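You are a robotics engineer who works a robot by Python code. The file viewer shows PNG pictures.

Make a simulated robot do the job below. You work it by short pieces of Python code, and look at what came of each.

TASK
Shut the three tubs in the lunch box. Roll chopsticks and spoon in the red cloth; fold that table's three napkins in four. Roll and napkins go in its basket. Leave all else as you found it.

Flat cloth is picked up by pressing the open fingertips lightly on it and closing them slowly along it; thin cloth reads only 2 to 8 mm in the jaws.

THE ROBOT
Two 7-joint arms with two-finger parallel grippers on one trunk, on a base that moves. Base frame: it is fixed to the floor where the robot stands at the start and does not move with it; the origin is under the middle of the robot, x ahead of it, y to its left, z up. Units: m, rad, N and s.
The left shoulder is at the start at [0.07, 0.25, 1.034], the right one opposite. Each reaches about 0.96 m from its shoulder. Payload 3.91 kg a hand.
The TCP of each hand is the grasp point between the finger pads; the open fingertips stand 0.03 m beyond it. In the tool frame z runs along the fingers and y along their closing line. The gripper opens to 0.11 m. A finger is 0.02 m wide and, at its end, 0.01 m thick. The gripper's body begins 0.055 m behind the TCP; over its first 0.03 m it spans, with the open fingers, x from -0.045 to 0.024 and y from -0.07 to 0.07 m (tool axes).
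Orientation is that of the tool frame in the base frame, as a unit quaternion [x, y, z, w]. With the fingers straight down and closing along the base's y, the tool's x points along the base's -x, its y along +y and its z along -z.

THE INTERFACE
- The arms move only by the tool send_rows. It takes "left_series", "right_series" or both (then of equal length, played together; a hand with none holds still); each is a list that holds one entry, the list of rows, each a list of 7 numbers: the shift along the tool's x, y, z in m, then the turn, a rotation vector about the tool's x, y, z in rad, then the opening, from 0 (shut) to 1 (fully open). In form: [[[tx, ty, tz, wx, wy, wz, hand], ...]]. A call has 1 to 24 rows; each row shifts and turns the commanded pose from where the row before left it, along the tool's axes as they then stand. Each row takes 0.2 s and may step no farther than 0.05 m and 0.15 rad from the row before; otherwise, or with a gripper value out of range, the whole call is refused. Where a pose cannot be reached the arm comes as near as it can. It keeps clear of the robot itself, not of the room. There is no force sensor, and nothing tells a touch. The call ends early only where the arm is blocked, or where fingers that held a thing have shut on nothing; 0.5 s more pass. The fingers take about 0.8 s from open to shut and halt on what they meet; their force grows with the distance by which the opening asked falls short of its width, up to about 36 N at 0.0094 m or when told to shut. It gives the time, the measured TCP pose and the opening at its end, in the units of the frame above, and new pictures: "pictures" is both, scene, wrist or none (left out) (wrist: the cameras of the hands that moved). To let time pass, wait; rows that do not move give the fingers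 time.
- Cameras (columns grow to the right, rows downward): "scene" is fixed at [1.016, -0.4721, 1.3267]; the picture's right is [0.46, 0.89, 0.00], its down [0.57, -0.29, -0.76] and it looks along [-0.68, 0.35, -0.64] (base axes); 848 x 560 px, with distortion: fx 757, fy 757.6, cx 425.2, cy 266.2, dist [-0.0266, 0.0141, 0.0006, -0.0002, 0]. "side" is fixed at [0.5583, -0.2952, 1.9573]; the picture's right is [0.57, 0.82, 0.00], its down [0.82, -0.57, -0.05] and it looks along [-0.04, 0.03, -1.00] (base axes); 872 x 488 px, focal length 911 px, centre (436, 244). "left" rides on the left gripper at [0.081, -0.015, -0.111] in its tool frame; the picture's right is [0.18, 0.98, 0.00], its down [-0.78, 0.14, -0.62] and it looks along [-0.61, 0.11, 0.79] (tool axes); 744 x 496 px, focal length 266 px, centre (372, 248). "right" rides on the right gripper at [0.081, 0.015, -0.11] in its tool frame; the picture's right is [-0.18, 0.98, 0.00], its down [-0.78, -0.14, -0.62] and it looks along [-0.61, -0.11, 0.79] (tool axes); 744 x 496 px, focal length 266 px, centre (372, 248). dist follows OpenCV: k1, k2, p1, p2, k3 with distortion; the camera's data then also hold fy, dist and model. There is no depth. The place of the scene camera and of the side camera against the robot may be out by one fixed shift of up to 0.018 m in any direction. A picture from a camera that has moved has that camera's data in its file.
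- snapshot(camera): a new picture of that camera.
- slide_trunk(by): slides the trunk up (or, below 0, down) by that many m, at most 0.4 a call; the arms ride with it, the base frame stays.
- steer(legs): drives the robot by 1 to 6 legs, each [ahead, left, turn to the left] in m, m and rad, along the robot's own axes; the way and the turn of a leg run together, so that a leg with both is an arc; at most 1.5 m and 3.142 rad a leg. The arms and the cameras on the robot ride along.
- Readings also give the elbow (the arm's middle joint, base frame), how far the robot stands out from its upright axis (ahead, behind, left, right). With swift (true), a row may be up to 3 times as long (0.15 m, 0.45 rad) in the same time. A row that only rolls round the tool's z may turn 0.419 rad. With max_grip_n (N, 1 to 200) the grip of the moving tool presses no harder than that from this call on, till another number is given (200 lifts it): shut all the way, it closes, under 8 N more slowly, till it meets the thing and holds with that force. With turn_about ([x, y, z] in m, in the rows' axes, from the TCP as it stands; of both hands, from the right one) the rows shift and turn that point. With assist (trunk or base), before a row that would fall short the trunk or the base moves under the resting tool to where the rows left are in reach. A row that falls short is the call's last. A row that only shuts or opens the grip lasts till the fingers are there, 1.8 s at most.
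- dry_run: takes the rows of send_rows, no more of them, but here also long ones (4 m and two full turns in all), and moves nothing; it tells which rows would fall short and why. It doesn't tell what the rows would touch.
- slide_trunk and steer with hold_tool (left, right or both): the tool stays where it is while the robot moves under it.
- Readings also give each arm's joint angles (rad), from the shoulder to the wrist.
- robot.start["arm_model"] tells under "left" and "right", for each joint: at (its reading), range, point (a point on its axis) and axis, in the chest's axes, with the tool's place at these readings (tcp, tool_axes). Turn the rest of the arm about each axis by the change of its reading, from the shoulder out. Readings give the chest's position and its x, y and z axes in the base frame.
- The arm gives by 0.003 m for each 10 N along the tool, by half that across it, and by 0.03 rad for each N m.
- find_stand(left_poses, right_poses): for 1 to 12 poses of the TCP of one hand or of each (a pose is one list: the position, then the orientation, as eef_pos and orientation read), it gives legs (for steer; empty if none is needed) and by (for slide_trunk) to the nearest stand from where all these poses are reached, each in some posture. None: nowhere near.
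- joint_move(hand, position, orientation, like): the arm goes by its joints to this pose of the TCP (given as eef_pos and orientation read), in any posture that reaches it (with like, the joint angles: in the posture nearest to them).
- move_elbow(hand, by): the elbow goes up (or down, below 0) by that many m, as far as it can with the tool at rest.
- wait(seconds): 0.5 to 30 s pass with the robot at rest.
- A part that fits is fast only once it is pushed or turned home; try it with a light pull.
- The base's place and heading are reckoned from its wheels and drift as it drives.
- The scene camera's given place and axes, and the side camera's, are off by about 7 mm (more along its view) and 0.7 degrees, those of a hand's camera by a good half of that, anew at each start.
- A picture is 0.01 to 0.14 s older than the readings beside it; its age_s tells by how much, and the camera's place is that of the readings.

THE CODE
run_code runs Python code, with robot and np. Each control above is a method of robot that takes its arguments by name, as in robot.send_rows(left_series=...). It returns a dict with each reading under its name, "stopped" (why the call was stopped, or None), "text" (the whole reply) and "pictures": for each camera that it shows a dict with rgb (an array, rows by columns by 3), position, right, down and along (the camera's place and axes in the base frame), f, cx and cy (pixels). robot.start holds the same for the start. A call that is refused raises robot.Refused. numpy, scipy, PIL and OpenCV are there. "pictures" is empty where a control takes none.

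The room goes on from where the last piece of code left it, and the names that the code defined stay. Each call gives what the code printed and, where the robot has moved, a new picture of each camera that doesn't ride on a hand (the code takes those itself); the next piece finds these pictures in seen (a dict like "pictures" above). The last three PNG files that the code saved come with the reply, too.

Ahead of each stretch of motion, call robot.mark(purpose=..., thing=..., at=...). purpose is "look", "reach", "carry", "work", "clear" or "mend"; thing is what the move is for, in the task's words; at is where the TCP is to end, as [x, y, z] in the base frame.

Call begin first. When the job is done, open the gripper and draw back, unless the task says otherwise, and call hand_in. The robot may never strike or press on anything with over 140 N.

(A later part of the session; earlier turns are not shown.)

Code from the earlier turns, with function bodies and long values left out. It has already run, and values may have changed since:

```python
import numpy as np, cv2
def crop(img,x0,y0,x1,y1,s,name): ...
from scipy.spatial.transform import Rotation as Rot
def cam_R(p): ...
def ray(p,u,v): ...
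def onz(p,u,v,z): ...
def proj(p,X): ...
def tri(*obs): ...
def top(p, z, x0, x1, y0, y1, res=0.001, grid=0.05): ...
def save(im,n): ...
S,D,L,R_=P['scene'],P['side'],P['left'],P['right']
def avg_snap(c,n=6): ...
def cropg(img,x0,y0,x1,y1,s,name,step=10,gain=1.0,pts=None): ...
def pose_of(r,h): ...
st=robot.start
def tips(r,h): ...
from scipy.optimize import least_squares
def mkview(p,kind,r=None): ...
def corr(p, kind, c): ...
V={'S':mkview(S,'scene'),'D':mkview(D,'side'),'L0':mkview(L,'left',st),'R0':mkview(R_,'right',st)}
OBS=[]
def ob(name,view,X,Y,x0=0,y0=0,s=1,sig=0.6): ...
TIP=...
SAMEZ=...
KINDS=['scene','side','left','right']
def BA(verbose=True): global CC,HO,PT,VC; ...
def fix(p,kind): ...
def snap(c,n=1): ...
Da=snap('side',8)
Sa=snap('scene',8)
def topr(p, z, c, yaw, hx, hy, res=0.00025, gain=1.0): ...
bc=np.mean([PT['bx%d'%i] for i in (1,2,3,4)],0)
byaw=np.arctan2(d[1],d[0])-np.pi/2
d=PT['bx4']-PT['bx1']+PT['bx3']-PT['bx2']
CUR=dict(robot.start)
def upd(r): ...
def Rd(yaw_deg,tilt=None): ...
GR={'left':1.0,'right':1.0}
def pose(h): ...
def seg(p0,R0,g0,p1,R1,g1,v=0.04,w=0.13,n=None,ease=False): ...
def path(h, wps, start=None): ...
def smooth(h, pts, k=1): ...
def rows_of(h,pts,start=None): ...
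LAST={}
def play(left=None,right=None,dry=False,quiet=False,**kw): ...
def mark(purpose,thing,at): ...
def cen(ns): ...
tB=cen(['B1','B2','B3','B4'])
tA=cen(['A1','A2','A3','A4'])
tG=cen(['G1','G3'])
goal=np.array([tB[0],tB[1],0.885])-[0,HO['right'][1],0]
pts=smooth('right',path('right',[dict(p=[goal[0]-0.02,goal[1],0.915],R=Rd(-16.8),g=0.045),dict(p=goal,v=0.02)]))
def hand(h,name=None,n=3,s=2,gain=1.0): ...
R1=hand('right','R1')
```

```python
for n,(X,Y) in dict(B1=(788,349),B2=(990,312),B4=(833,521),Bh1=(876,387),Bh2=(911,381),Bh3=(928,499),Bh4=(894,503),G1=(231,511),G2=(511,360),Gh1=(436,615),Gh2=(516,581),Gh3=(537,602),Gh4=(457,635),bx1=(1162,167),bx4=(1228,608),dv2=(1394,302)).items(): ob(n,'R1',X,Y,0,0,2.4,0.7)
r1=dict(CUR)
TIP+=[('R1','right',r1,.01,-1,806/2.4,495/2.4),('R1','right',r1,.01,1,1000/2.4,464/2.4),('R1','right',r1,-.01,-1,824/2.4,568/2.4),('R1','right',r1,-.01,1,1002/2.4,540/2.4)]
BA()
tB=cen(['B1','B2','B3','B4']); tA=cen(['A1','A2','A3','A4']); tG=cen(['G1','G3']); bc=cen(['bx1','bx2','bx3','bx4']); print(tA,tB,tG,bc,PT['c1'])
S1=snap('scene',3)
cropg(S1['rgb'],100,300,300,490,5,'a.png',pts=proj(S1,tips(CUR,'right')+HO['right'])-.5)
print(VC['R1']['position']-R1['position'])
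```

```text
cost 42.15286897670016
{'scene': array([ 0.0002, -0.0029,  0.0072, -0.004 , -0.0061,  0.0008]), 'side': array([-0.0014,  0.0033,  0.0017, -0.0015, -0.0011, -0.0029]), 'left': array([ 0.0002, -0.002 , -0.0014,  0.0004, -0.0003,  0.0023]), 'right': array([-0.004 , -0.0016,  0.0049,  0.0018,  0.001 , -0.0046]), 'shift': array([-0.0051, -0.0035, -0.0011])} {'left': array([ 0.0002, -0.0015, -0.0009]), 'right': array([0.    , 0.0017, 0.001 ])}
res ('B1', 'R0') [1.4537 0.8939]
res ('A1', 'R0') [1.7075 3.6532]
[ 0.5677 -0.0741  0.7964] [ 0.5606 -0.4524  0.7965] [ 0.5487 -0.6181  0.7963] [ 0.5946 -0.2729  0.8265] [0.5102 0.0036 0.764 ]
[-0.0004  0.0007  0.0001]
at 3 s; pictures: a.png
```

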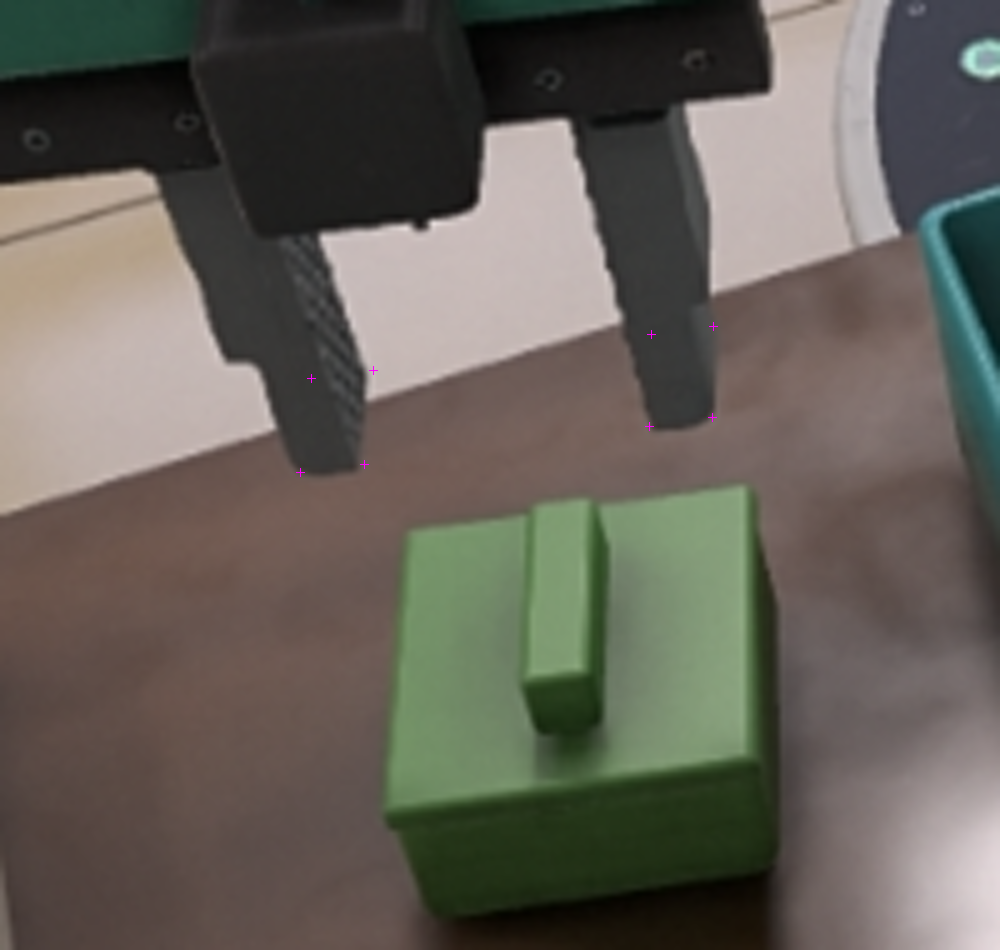

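```python
def W(h,p): return np.array(p,float)-HO[h]
def boxpt(lx,ly,z):
    c,s=np.cos(byaw),np.sin(byaw); return np.array([bc[0]+c*lx-s*ly,bc[1]+s*lx+c*ly,z])
g=W('right',[tB[0],tB[1],0.8287])
play(right=path('right',[dict(p=g+[0,0,0.012],R=Rd(-16.8),g=0.03,v=0.025),dict(p=g,g=0.028,v=0.012)]))
play(right=path('right',[dict(p=g,R=Rd(-16.8),g=0.0,n=1)]),max_grip_n=20)
R2=hand('right'); 
cropg(R2['rgb'],150,60,600,380,3,'a.png')
```

```text
right at [ 0.5602 -0.4549  0.8273] err mm [-0.3858 -0.8195 -0.4117] rot [-0.11  0.02  0.25] open 0.0272 q [-0.775, 2.189, 0.401, 1.742, -1.182, 1.066, -2.426] t 4.2
right at [ 0.5618 -0.4538  0.8281] err mm [1.2142 0.2805 0.3883] rot [ 0.   -0.   -0.22] open 0.0116 q [-0.777, 2.192, 0.403, 1.738, -1.176, 1.066, -2.419] t 5.3
at 5 s; pictures: scene, side, a.png
```

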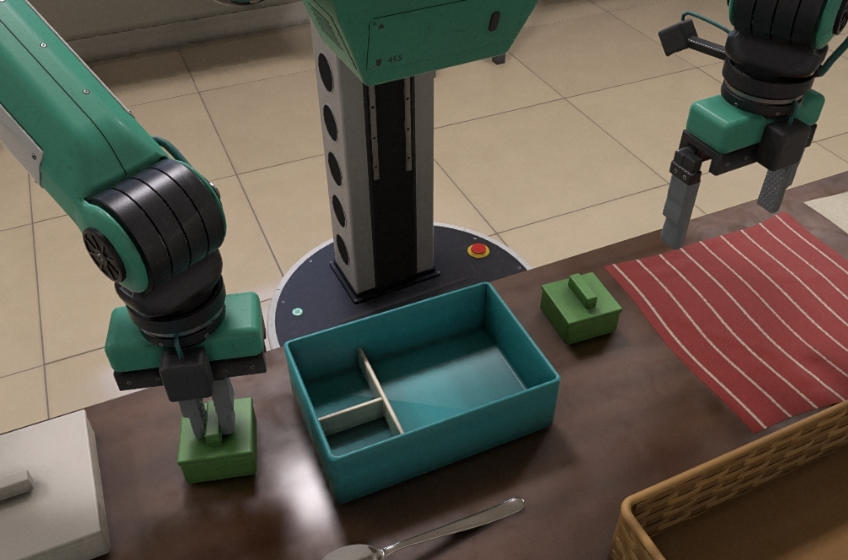

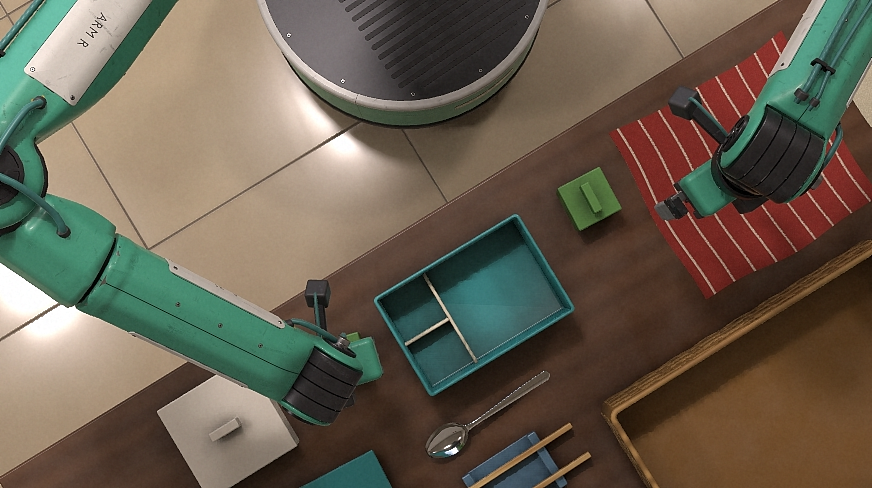

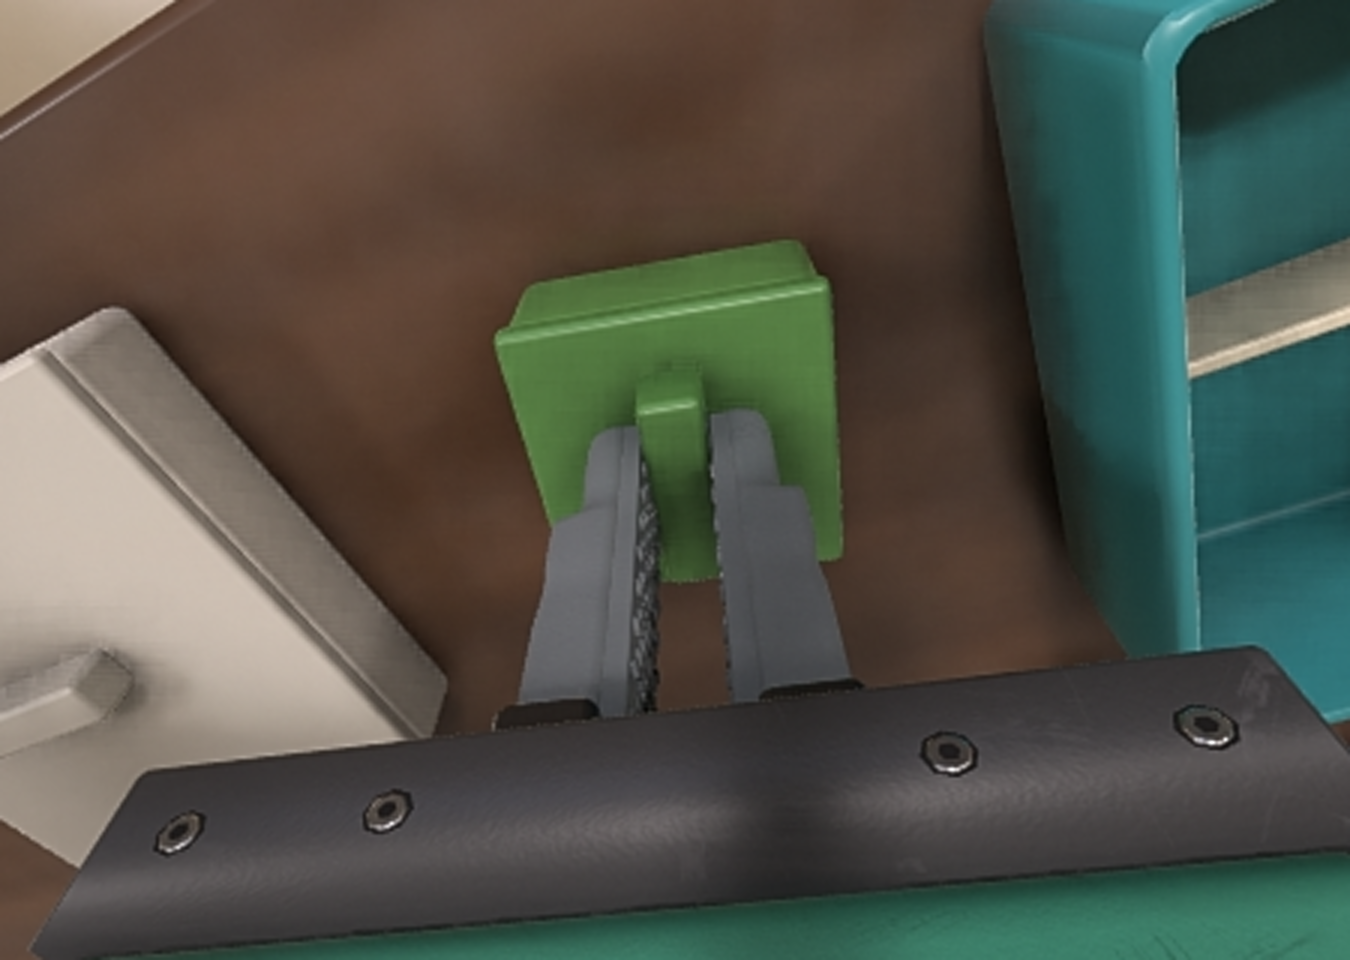

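```python
BY=np.degrees(byaw)
tgt=W('right',boxpt(0.0344+0.001,-0.0687+0.0003,0.8287+0.003))
mark('carry','small tub',tgt)
p0=pose('right')[0]
pts=path('right',[dict(p=p0+[0,0,0.02],n=1),dict(p=p0+[0.003,0.005,0.085],v=0.035),dict(p=[tgt[0],tgt[1],0.915],R=Rd(BY)),dict(p=[tgt[0],tgt[1],0.899],v=0.016)])
play(right=smooth('right',pts))
R3=hand('right','R3'); S1=snap('scene',3)
def boxlines(z=0.827):
    return [boxpt(a*0.067,b,z) for a in(-1,1) for b in(-0.1012,0.101)]+[boxpt(0,-0.0344,0.7934),boxpt(0.067,-0.0344,0.7934)]
def held(h,half,dz=0.0322,off=(0,0),H=0.033):
    p,R=pose(h); return [p+HO[h]+R@np.array([off[0]+a*half,off[1]+b*half,z]) for a in(-1,1) for b in(-1,1) for z in(dz,dz+H)]
cropg(R3['rgb'],150,0,744,380,3,'a.png',pts=proj(R3,boxlines()+held('right',0.0305,off=(0.001,0)))-.5)
cropg(S1['rgb'],250,280,480,510,5,'b.png',pts=proj(S1,boxlines()+held('right',0.0305,off=(0.001,0)))-.5)
```

```text
right at [ 0.6251 -0.3442  0.8992] err mm [-1.0476  0.5939  0.2   ] rot [0.12 0.11 0.33] open 0.0116 q [-0.878, 2.402, 0.668, 1.614, -1.061, 1.203, -2.541] t 7.5
at 8 s; pictures: scene, side, a.png, b.png
```

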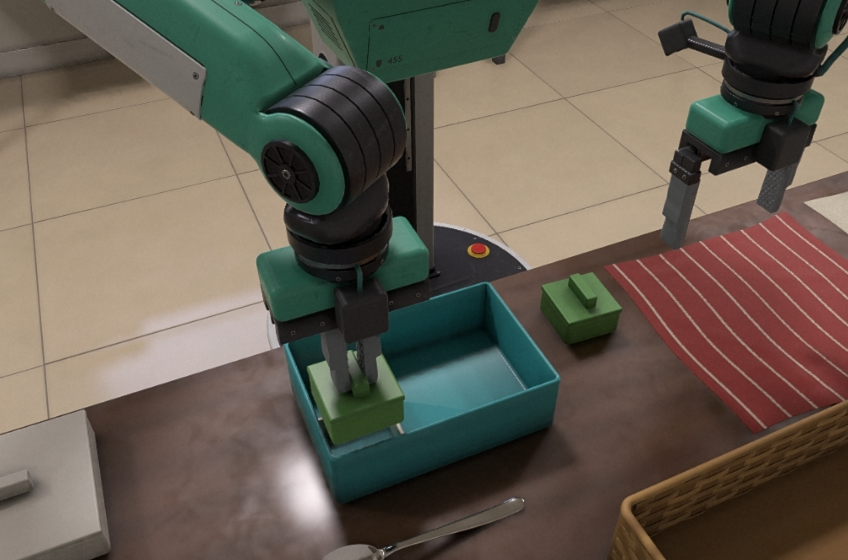

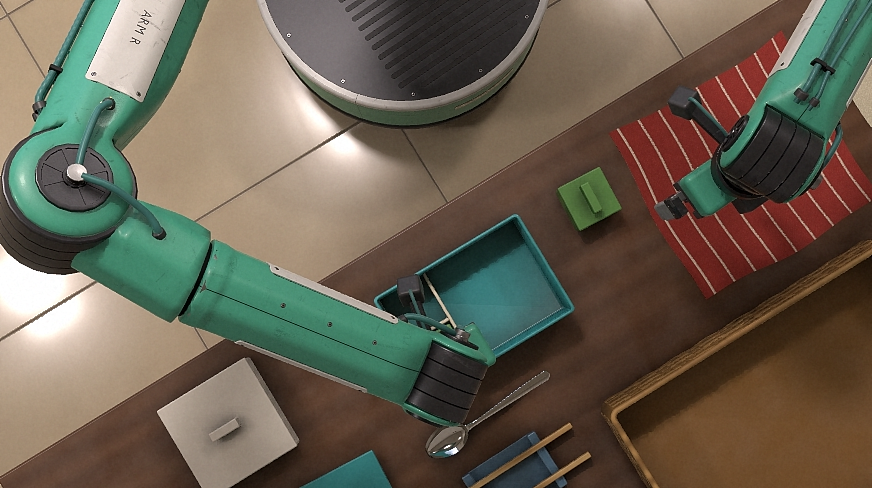

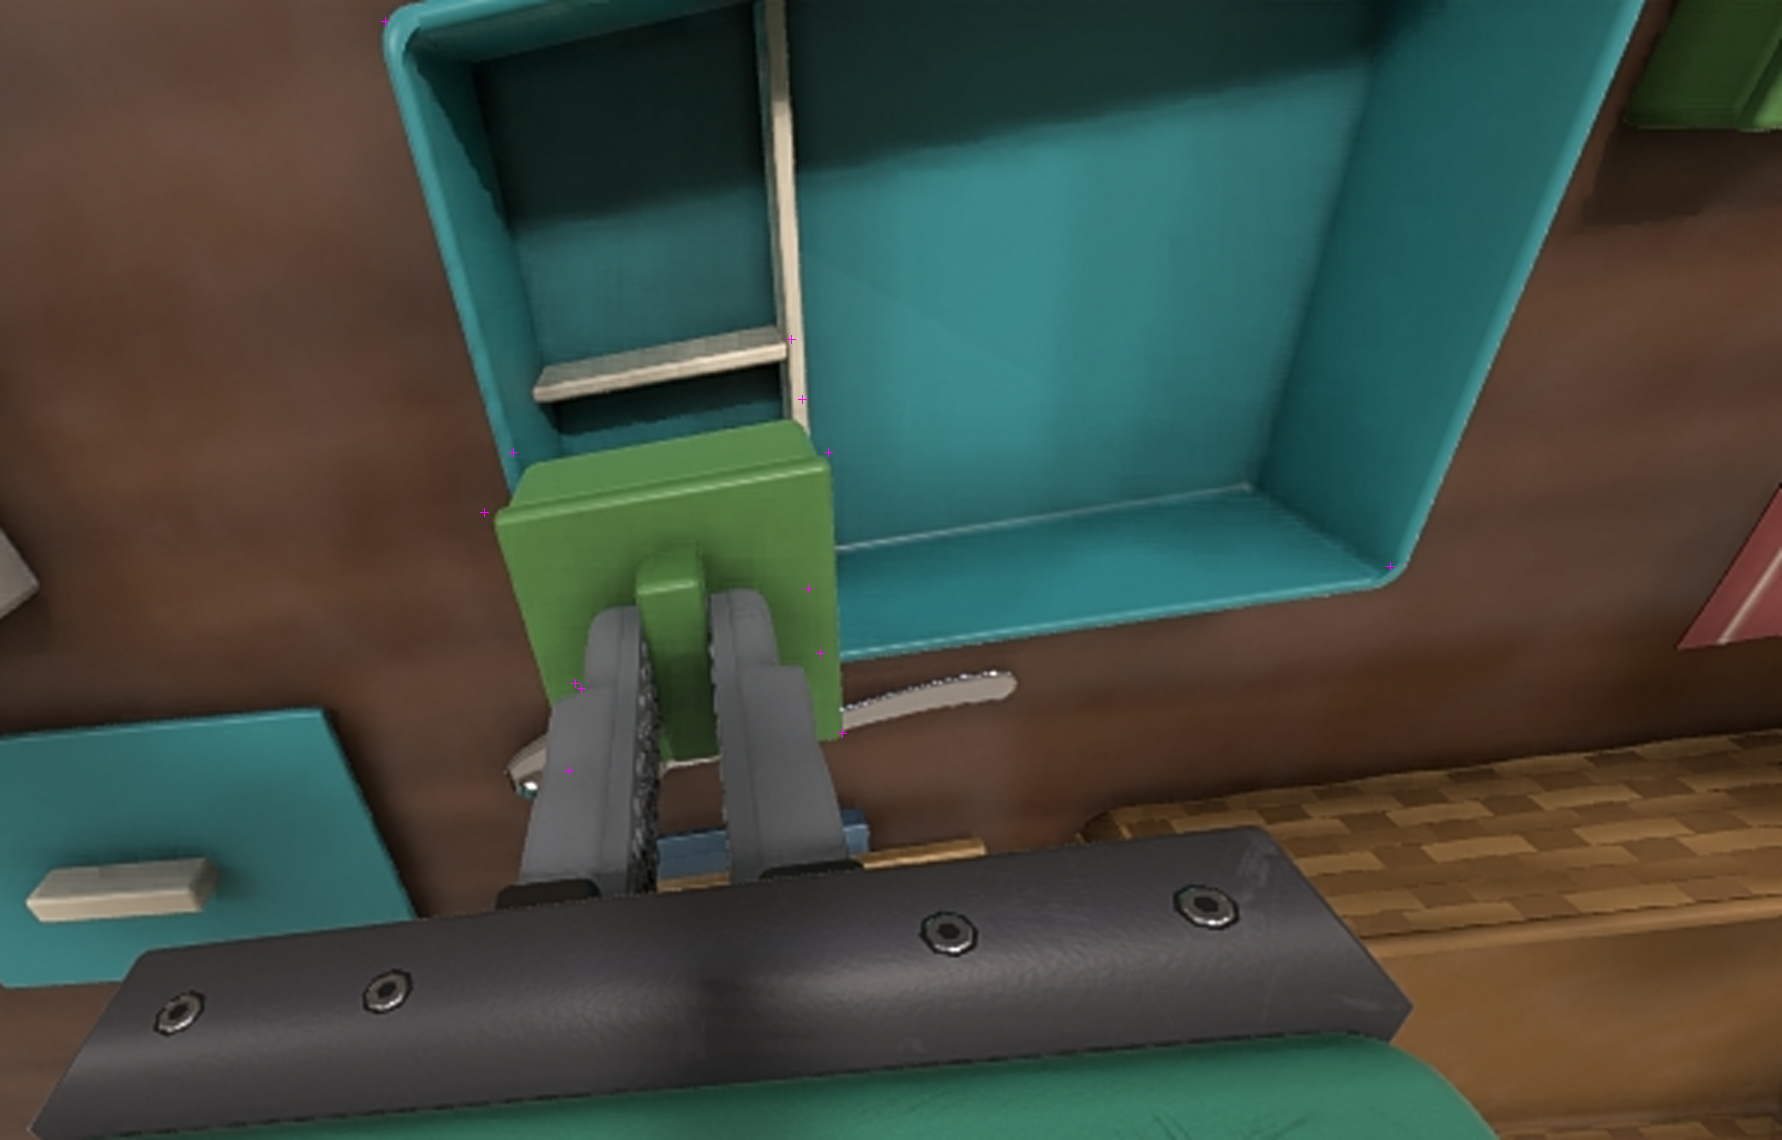

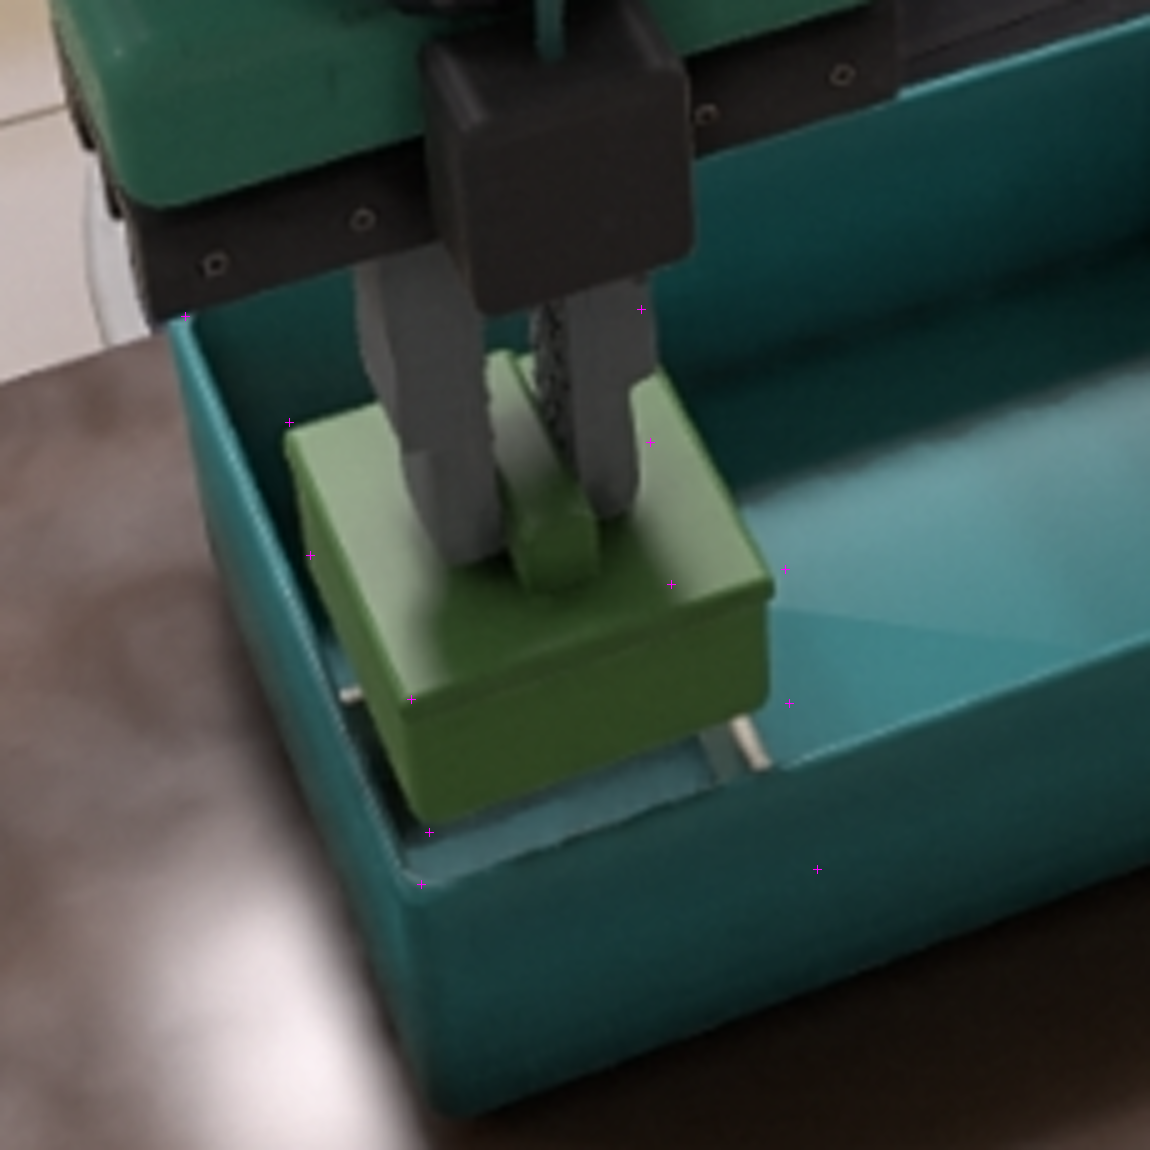

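```python
tgt=W('right',boxpt(0.0344+0.0003,-0.0687+0.0008,0.8287+0.0035))
play(right=path('right',[dict(p=tgt+[0,0,0.06],R=Rd(BY),n=1),dict(p=tgt+[0,0,0.02],v=0.014),dict(p=tgt,v=0.008)]))
R4=hand('right'); S1=snap('scene',3)
cropg(R4['rgb'],150,0,744,380,2.5,'a.png',pts=proj(R4,boxlines()+held('right',0.0305,off=(0.001,0)))-.5)
```

```text
right at [ 0.6257 -0.3448  0.8334] err mm [ 0.2235 -0.5444  2.1883] rot [-0.   -0.11 -0.24] open 0.0112 q [-0.976, 2.414, 0.634, 1.625, -1.114, 1.077, -2.512] t 9.3
at 9 s; pictures: scene, side, a.png
```

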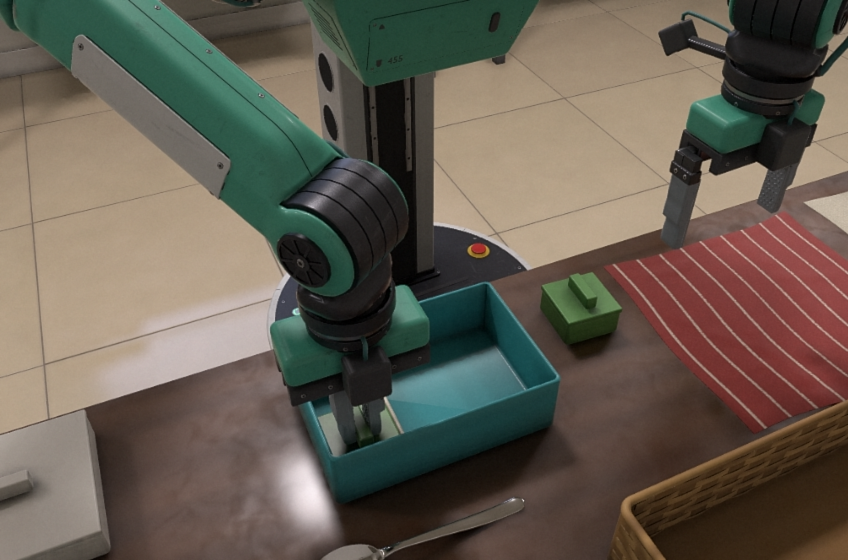

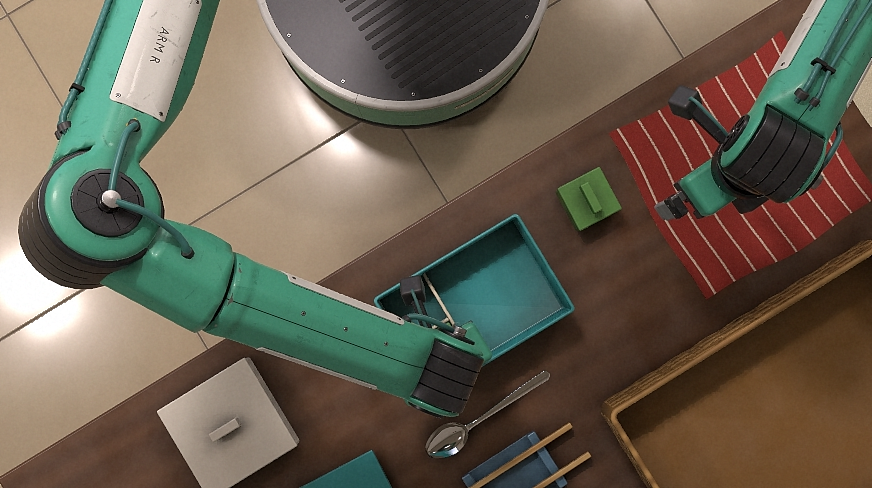

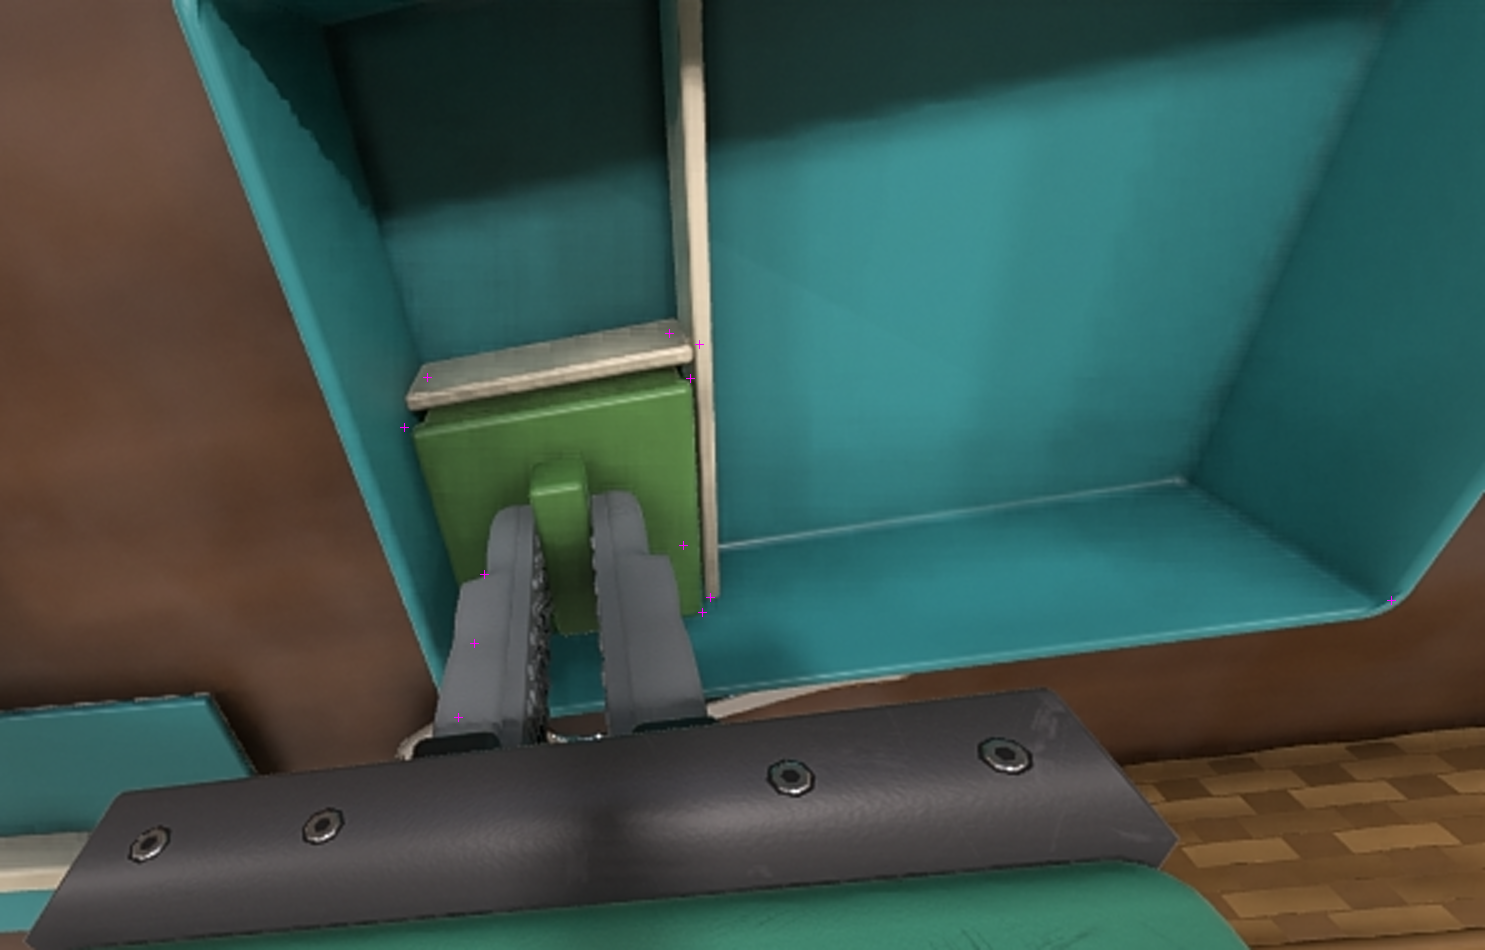

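```python
p0=pose('right')[0]
mark('clear','small tub',p0+[0,0,0.07])
play(right=path('right',[dict(p=p0,g=0.028,n=1)]))
gG=W('right',[tG[0],tG[1],0.8287]); gA=W('left',[tA[0],tA[1],0.8287])
pr=smooth('right',path('right',[dict(p=p0+[0,0,0.06],v=0.03),dict(p=[gG[0],gG[1],0.905],R=Rd(-93),g=0.04),dict(p=[gG[0],gG[1],0.875],v=0.015)]))
pl=smooth('left',path('left',[dict(p=[gA[0],gA[1],0.905],R=Rd(-6.5),g=0.04,n=8),dict(p=[gA[0],gA[1],0.875],v=0.015)]))
pl=[(pose('left')[0],pose('left')[1],0.11)]*(len(pr)-len(pl))+pl
play(left=pl,right=pr,dry=True)
mark('reach','second small tub and big tub',gA)
play(left=pl,right=pr)
L1=hand('left','L1'); R5=hand('right','R5'); l1=dict(CUR)
cropg(L1['rgb'],0,0,744,380,2.4,'a.png',pts=proj(L1,[PT[n] for n in PT])-.5,gain=1.2)
cropg(R5['rgb'],0,0,744,380,2.4,'b.png',pts=proj(R5,[PT[n] for n in PT])-.5)
```

```text
right at [ 0.6258 -0.3445  0.8322] err mm [ 0.1  0.3 -1.2] rot [ 0.    0.11 -0.  ] open 0.0284 q [-0.977, 2.414, 0.634, 1.623, -1.112, 1.077, -2.512] t 9.9
every row is in reach
left at [ 0.5672 -0.072   0.8763] err mm [-0.2939  0.6676  1.3   ] rot [-0.22  0.13  0.08] open 0.0404 q [1.587, 0.145, -1.503, 1.511, 1.581, -1.635, 1.255] t 14.6
right at [ 0.5489 -0.6202  0.8742] err mm [ 0.2364 -0.4149 -0.8   ] rot [-0.09 -0.24  0.  ] open 0.0384 q [-0.588, 2.058, 0.225, 1.459, -1.105, 1.225, -1.511] t 14.6
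at 15 s; pictures: scene, side, a.png, b.png
```

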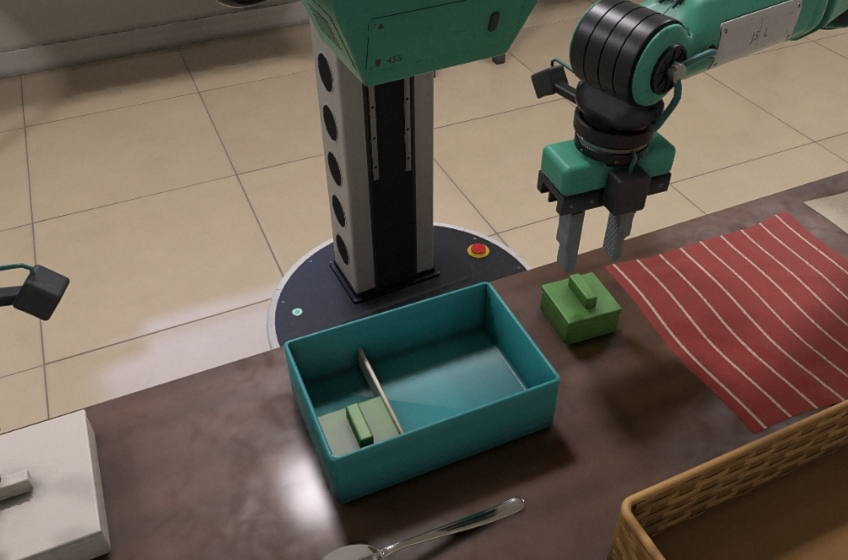

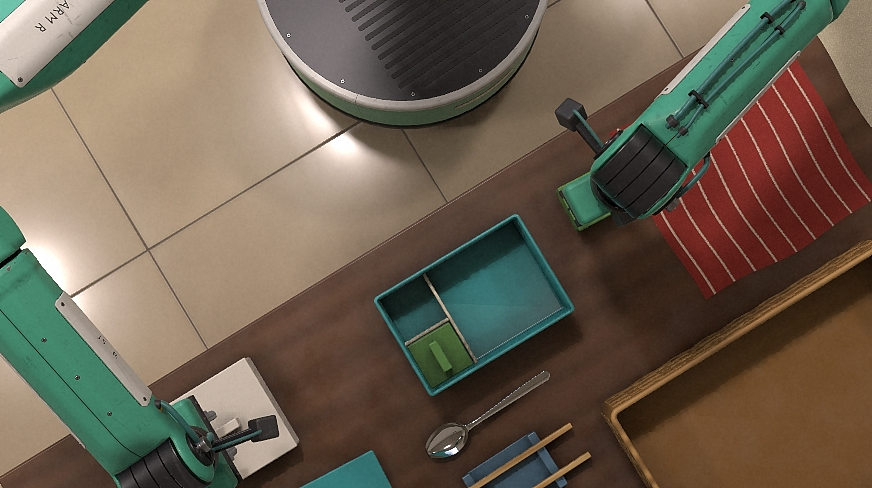

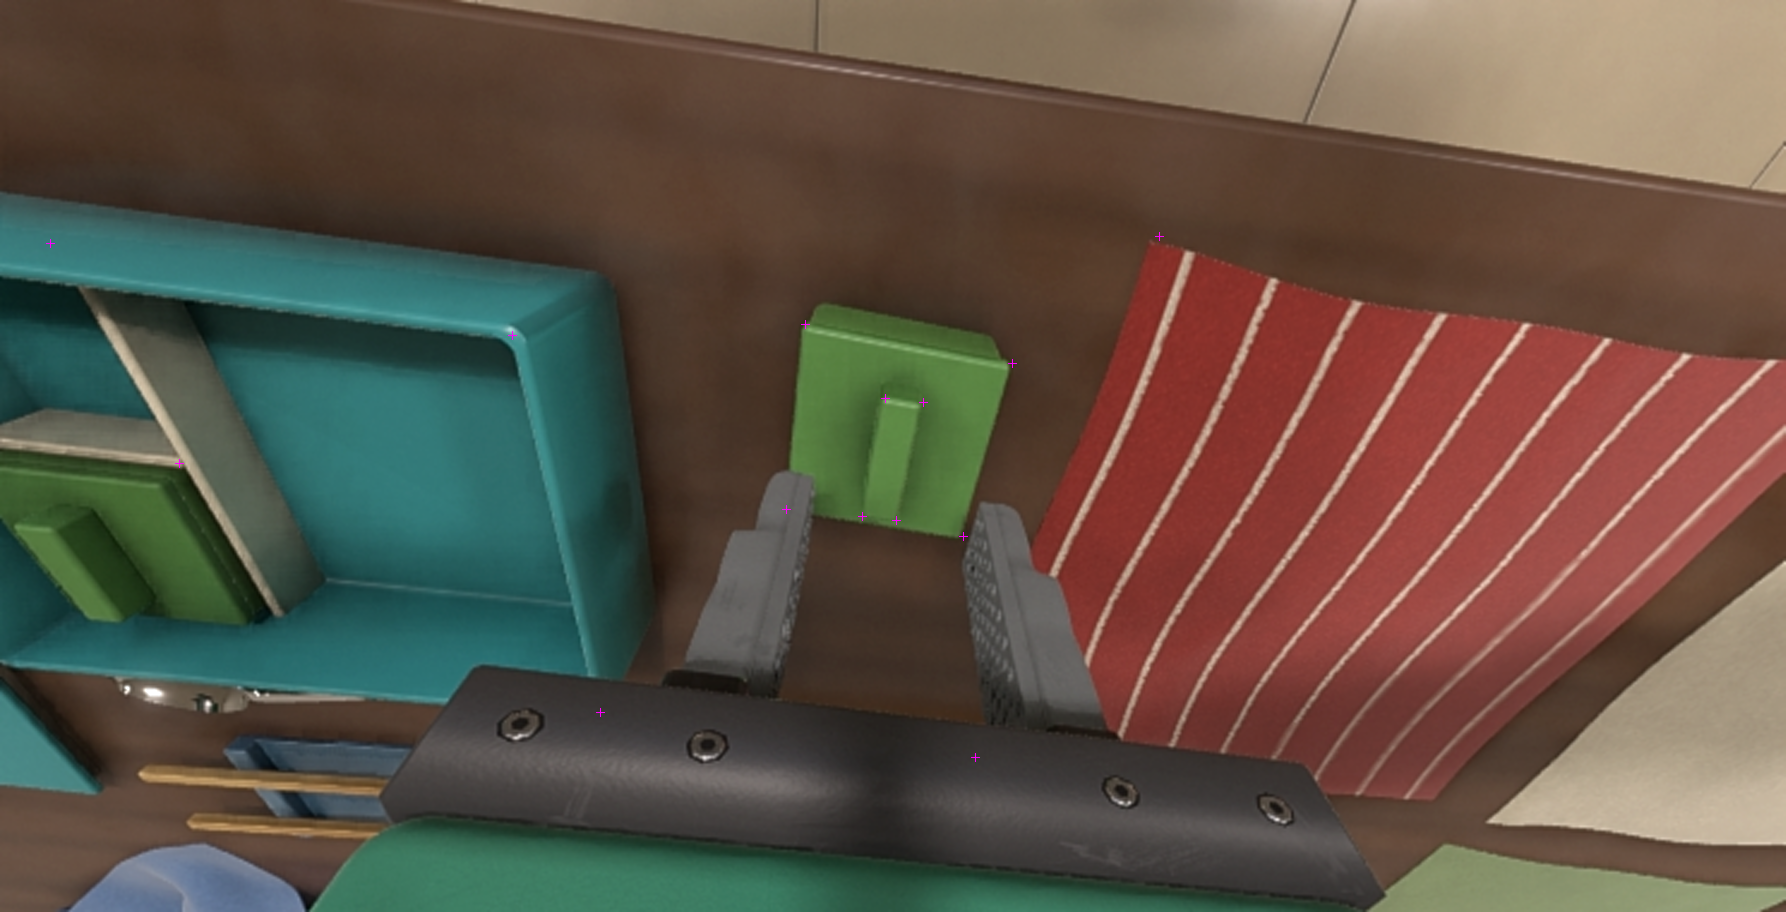

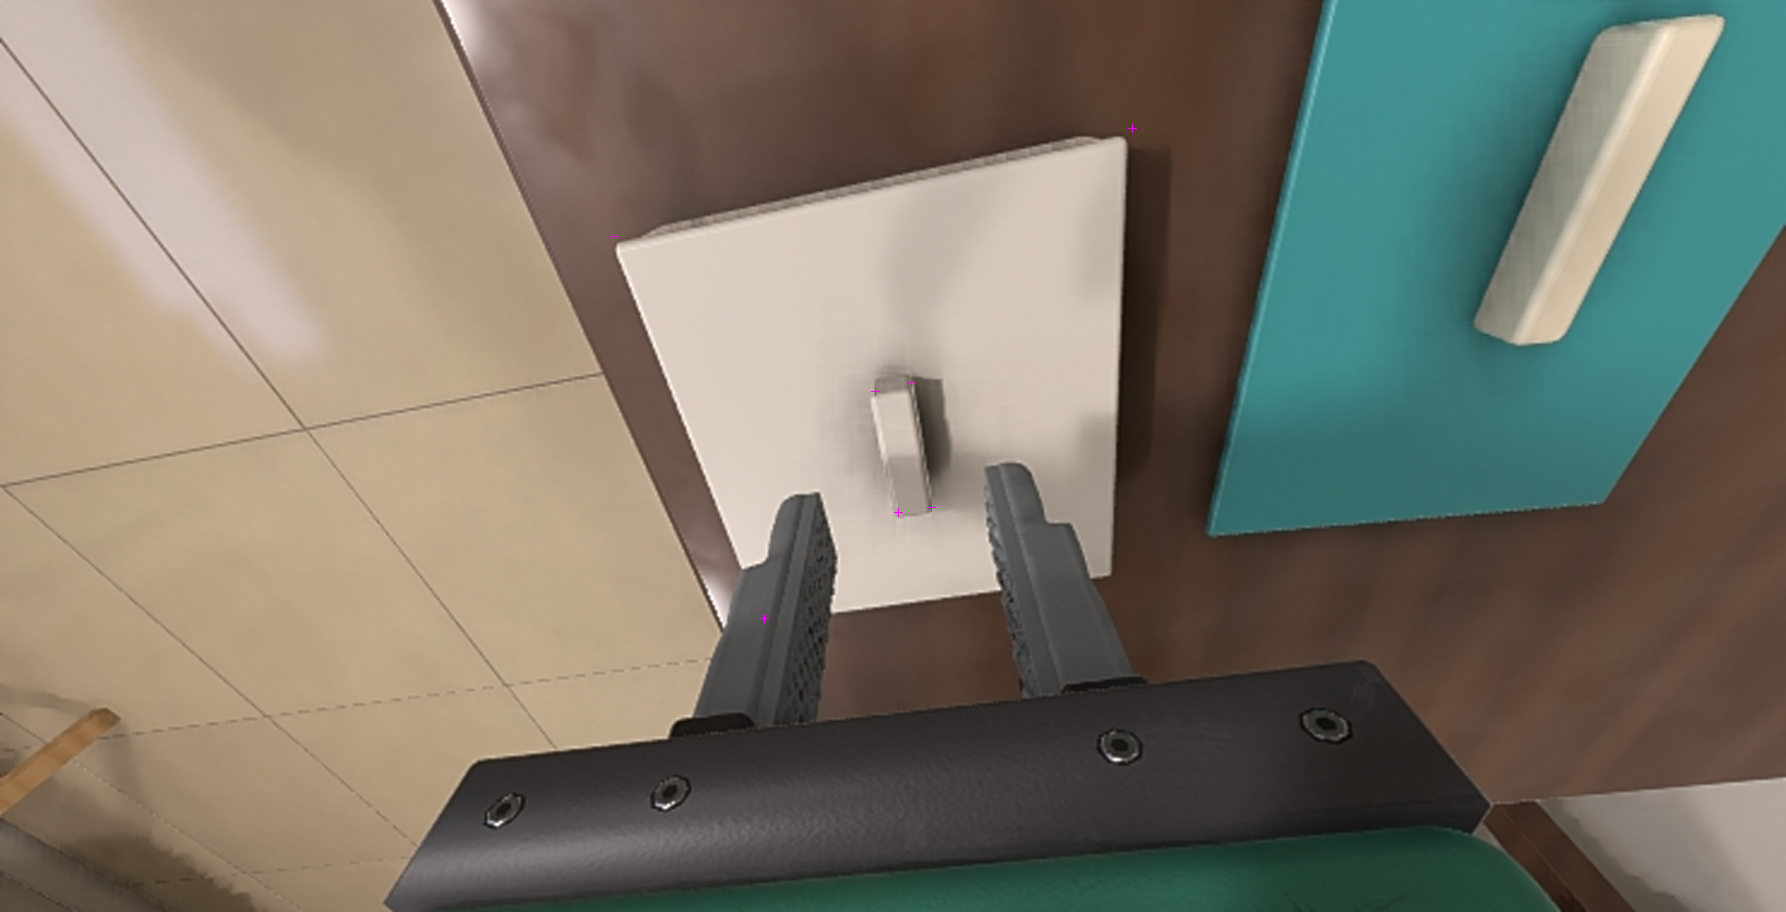

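```python
gA=W('left',[tA[0],tA[1]-0.0005,0.8287]); gG=W('right',[tG[0],tG[1]-0.0005,0.8283])
play(left=path('left',[dict(p=gA+[0,0,0.012],R=Rd(-6.5),g=0.03,n=2),dict(p=gA,g=0.028,n=1)]),right=path('right',[dict(p=gG+[0,0,0.012],R=Rd(-93),g=0.03,n=2),dict(p=gG,g=0.028,n=1)]))
play(left=path('left',[dict(g=0.0,n=1)]),right=path('right',[dict(g=0.0,n=1)]),max_grip_n=22)
print(pose('left')[0]+HO['left']-tA,pose('right')[0]+HO['right']-tG)
tgt=W('left',boxpt(-0.0344,-0.0687+0.0005,0.8287+0.005))
p0=pose('left')[0]
pts=smooth('left',path('left',[dict(p=p0+[0,0,0.02],n=1),dict(p=p0+[0,-0.005,0.087],v=0.035),dict(p=[tgt[0],tgt[1],0.916],R=Rd(BY)),dict(p=[tgt[0],tgt[1],0.899],v=0.017)]))
play(left=pts,dry=True)
```

```text
left at [ 0.566  -0.0733  0.8295] err mm [-1.4939 -0.1324 -0.1267] rot [ 0.09 -0.46  0.08] open 0.0272 q [1.538, 0.143, -1.559, 1.517, 1.527, -1.573, 1.262] t 15.8
right at [ 0.5483 -0.6203  0.8278] err mm [-0.3636 -0.0149  0.4883] rot [0. 0. 0.] open 0.0284 q [-0.686, 2.049, 0.232, 1.459, -1.112, 1.138, -1.51] t 15.8
left at [ 0.5673 -0.0732  0.8297] err mm [1.3 0.1 0.2] rot [0.13 0.22 0.  ] open 0.0112 q [1.538, 0.141, -1.559, 1.51, 1.529, -1.576, 1.257] t 17.0
right at [ 0.5489 -0.6209  0.8273] err mm [ 0.6 -0.6 -0.5] rot [ 0.08  0.08 -0.  ] open 0.012 q [-0.689, 2.051, 0.234, 1.456, -1.108, 1.14, -1.513] t 17.0
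[-0.0002 -0.0005  0.0323] [ 0.0002 -0.0011  0.032 ]
left hand would fall short: row 9, 10, 11 (row 9: joint 2 at its end (1 is at the shoulder); short by 0.026 m and 0.0 rad; no clear posture reaches the last pose from here; it does with the base 0.0 m ahead and -0.1 to the left; it does with the tool turned by [-0.524, 0.035, 0.0] rad about the base axes; with assist the robot looks for a place from which the rows are in reach)
at 17 s; pictures: scene, side
```

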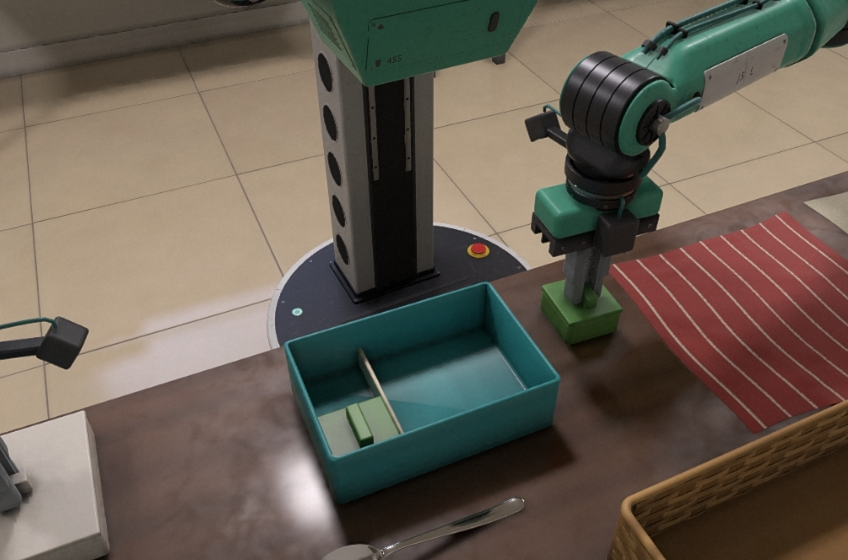

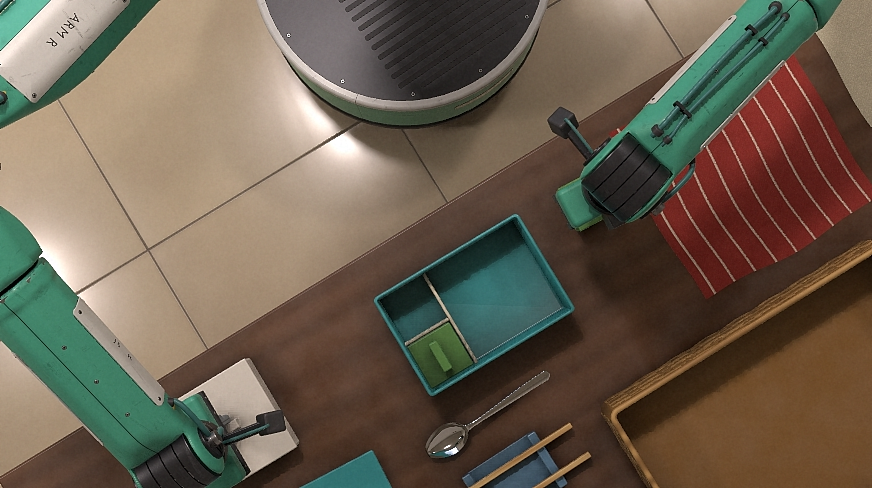

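```python
AM=robot.start['arm_model']
def fk(h,q,full=False):
    m=AM[h]; R=np.eye(3); t=np.zeros(3); pts=[]; axs=[]
    for i in range(7):
        a=np.array(m['axis'][i]); a=a/np.linalg.norm(a); c=np.array(m['point'][i])
        pts.append(R@c+t); axs.append(R@a)
        Ri=Rot.from_rotvec(a*(q[i]-m['at'][i])).as_matrix()
        t=R@(c-Ri@c)+t; R=R@Ri
    p=R@np.array(m['tcp'])+t; Rt=R@np.array(m['tool_axes']).T
    return (p,Rt,np.array(pts),np.array(axs)) if full else (p,Rt)
def ikstep(h,q,p,R,iters=40,margin=0.03):
    rg=np.array(AM[h]['range']); lo=rg[:,0]+margin; hi=rg[:,1]-margin; q=np.array(q,float)
    for _ in range(iters):
        p0,R0,pts,axs=fk(h,q,True)
        e=np.concatenate([p-p0,0.3*Rot.from_matrix(R@R0.T).as_rotvec()])
        if np.linalg.norm(e)<3e-4: break
        J=np.vstack([np.cross(axs,p0-pts).T,0.3*axs.T]); free=np.ones(7,bool)
        for k in range(3):
            Jf=J*free; dq=Jf.T@np.linalg.solve(Jf@Jf.T+1e-4*np.eye(6),e)
            bad=((q<=lo+1e-6)&(dq<0))|((q>=hi-1e-6)&(dq>0))
            if not bad.any(): break
            free&=~bad
        dq*=min(1,0.25/max(1e-9,np.abs(dq).max())); q=np.clip(q+dq,lo,hi)
    p0,R0=fk(h,q)
    return q,np.linalg.norm(p-p0)+0.3*np.linalg.norm(Rot.from_matrix(R@R0.T).as_rotvec())
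def chest(base=None,dz=0):
    if base is None: return np.array(CUR['chest position']),np.array(CUR['chest axes']).T
    Rz=Rot.from_euler('z',base[2]).as_matrix()
    return np.array([base[0],base[1],CUR['chest position'][2]+dz])+Rz@np.array([0.0035,-0.0028,0]),Rz
def reach(h,poses,base=None,dz=0,q=None,show=True):
    c,Rc=chest(base,dz); q=np.array(CUR[h+'_joint angles'] if q is None else q); out=[]
    for p,R in poses:
        q,e=ikstep(h,q,Rc.T@(np.array(p)-c),Rc.T@R); el=Rc@fk(h,q,True)[2][3]+c; out.append(e)
        if show: print(h,np.round(p,3),'err %.3f'%e,q.round(2),'elbow',el.round(2))
    return max(out)
c,Rc=chest(); print(Rc@fk('left',CUR['left_joint angles'])[0]+c,pose('left')[0])
for b in [(0.1,0,0),(0.15,0,0),(0.12,-0.05,0),(0.12,-0.1,0)]:
    print(b)
    reach('left',[((0.557,-0.34,0.9),Rd(-3)),((0.557,-0.34,0.83),Rd(-3))],b)
    reach('right',[((0.6,-0.24,0.9),Rd(-93)),((0.76,-0.6,0.82),Rd(-93)),((0.845,-0.35,0.81),Rd(-93)),((0.62,0.13,0.80),Rd(-93))],b)
```

```text
[ 0.5645 -0.0722  0.8319] [ 0.5673 -0.0732  0.8297]
(0.1, 0, 0)
left [ 0.557 -0.34   0.9  ] err 0.128 [ 1.8  -0.37 -1.69  1.08  1.85 -1.43  1.57] elbow [0.53 0.09 1.12]
left [ 0.557 -0.34   0.83 ] err 0.121 [ 1.41 -0.37 -1.42  1.11  1.35 -1.65  1.58] elbow [0.53 0.09 0.98]
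right [ 0.6  -0.24  0.9 ] err 0.000 [-0.66  2.54  0.54  2.05 -1.01  0.97 -0.64] elbow [ 0.39 -0.47  1.29]
right [ 0.76 -0.6   0.82] err 0.000 [-1.1   2.28  0.51  1.05 -0.92  1.18 -1.62] elbow [ 0.42 -0.55  1.14]
right [ 0.845 -0.35   0.81 ] err 0.058 [-1.12  2.54  0.65  1.29 -0.98  1.05 -1.15] elbow [ 0.48 -0.47  1.17]
right [0.62 0.13 0.8 ] err 0.313 [-1.12  2.54  1.1   2.13 -1.37  0.87 -0.11] elbow [ 0.48 -0.46  1.17]
(0.15, 0, 0)
left [ 0.557 -0.34   0.9  ] err 0.133 [ 1.83 -0.37 -1.68  1.2   1.85 -1.41  1.7 ] elbow [0.57 0.09 1.13]
left [ 0.557 -0.34   0.83 ] err 0.130 [ 1.39 -0.37 -1.43  1.22  1.35 -1.67  1.72] elbow [0.58 0.09 0.97]
right [ 0.6  -0.24  0.9 ] err 0.000 [-0.58  2.5   0.51  2.21 -1.05  0.95 -0.55] elbow [ 0.41 -0.48  1.3 ]
right [ 0.76 -0.6   0.82] err 0.000 [-0.95  2.18  0.41  1.27 -1.01  1.13 -1.54] elbow [ 0.42 -0.57  1.16]
right [ 0.845 -0.35   0.81 ] err 0.007 [-1.12  2.54  0.65  1.34 -1.    1.07 -1.11] elbow [ 0.53 -0.47  1.17]
right [0.62 0.13 0.8 ] err 0.303 [-1.12  2.54  1.12  2.2  -1.39  0.88 -0.03] elbow [ 0.53 -0.46  1.17]
(0.12, -0.05, 0)
left [ 0.557 -0.34   0.9  ] err 0.006 [ 1.75 -0.37 -1.61  1.24  1.77 -1.53  1.55] elbow [0.55 0.04 1.1 ]
left [ 0.557 -0.34   0.83 ] err 0.006 [ 1.5  -0.37 -1.54  1.25  1.49 -1.6   1.57] elbow [0.55 0.03 1.01]
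right [ 0.6  -0.24  0.9 ] err 0.000 [-0.76  2.54  0.73  2.1  -1.09  1.04 -0.44] elbow [ 0.43 -0.52  1.27]
right [ 0.76 -0.6   0.82] err 0.000 [-1.05  2.22  0.59  1.27 -1.08  1.17 -1.43] elbow [ 0.41 -0.61  1.14]
right [ 0.845 -0.35   0.81 ] err 0.058 [-1.12  2.54  0.72  1.39 -1.06  1.05 -1.01] elbow [ 0.5  -0.52  1.17]
right [0.62 0.13 0.8 ] err 0.367 [-1.12  2.54  1.14  2.22 -1.48  0.83  0.06] elbow [ 0.5  -0.51  1.18]
(0.12, -0.1, 0)
left [ 0.557 -0.34   0.9  ] err 0.000 [ 1.63 -0.25 -1.48  1.41  1.61 -1.66  1.61] elbow [0.57 0.03 1.06]
left [ 0.557 -0.34   0.83 ] err 0.000 [ 1.53 -0.25 -1.58  1.42  1.54 -1.57  1.61] elbow [0.57 0.03 1.02]
right [ 0.6  -0.24  0.9 ] err 0.000 [-0.97  2.54  1.02  2.07 -1.21  1.2  -0.26] elbow [ 0.48 -0.56  1.22]
right [ 0.76 -0.6   0.82] err 0.000 [-1.12  2.19  0.77  1.37 -1.21  1.23 -1.27] elbow [ 0.42 -0.67  1.13]
right [ 0.845 -0.35   0.81 ] err 0.084 [-1.12  2.54  0.79  1.47 -1.12  1.03 -0.9 ] elbow [ 0.5  -0.57  1.17]
right [0.62 0.13 0.8 ] err 0.421 [-1.12  2.54  1.16  2.23 -1.48  0.8   0.08] elbow [ 0.5  -0.56  1.18]
at 17 s; pictures: none, as the robot has not moved
```

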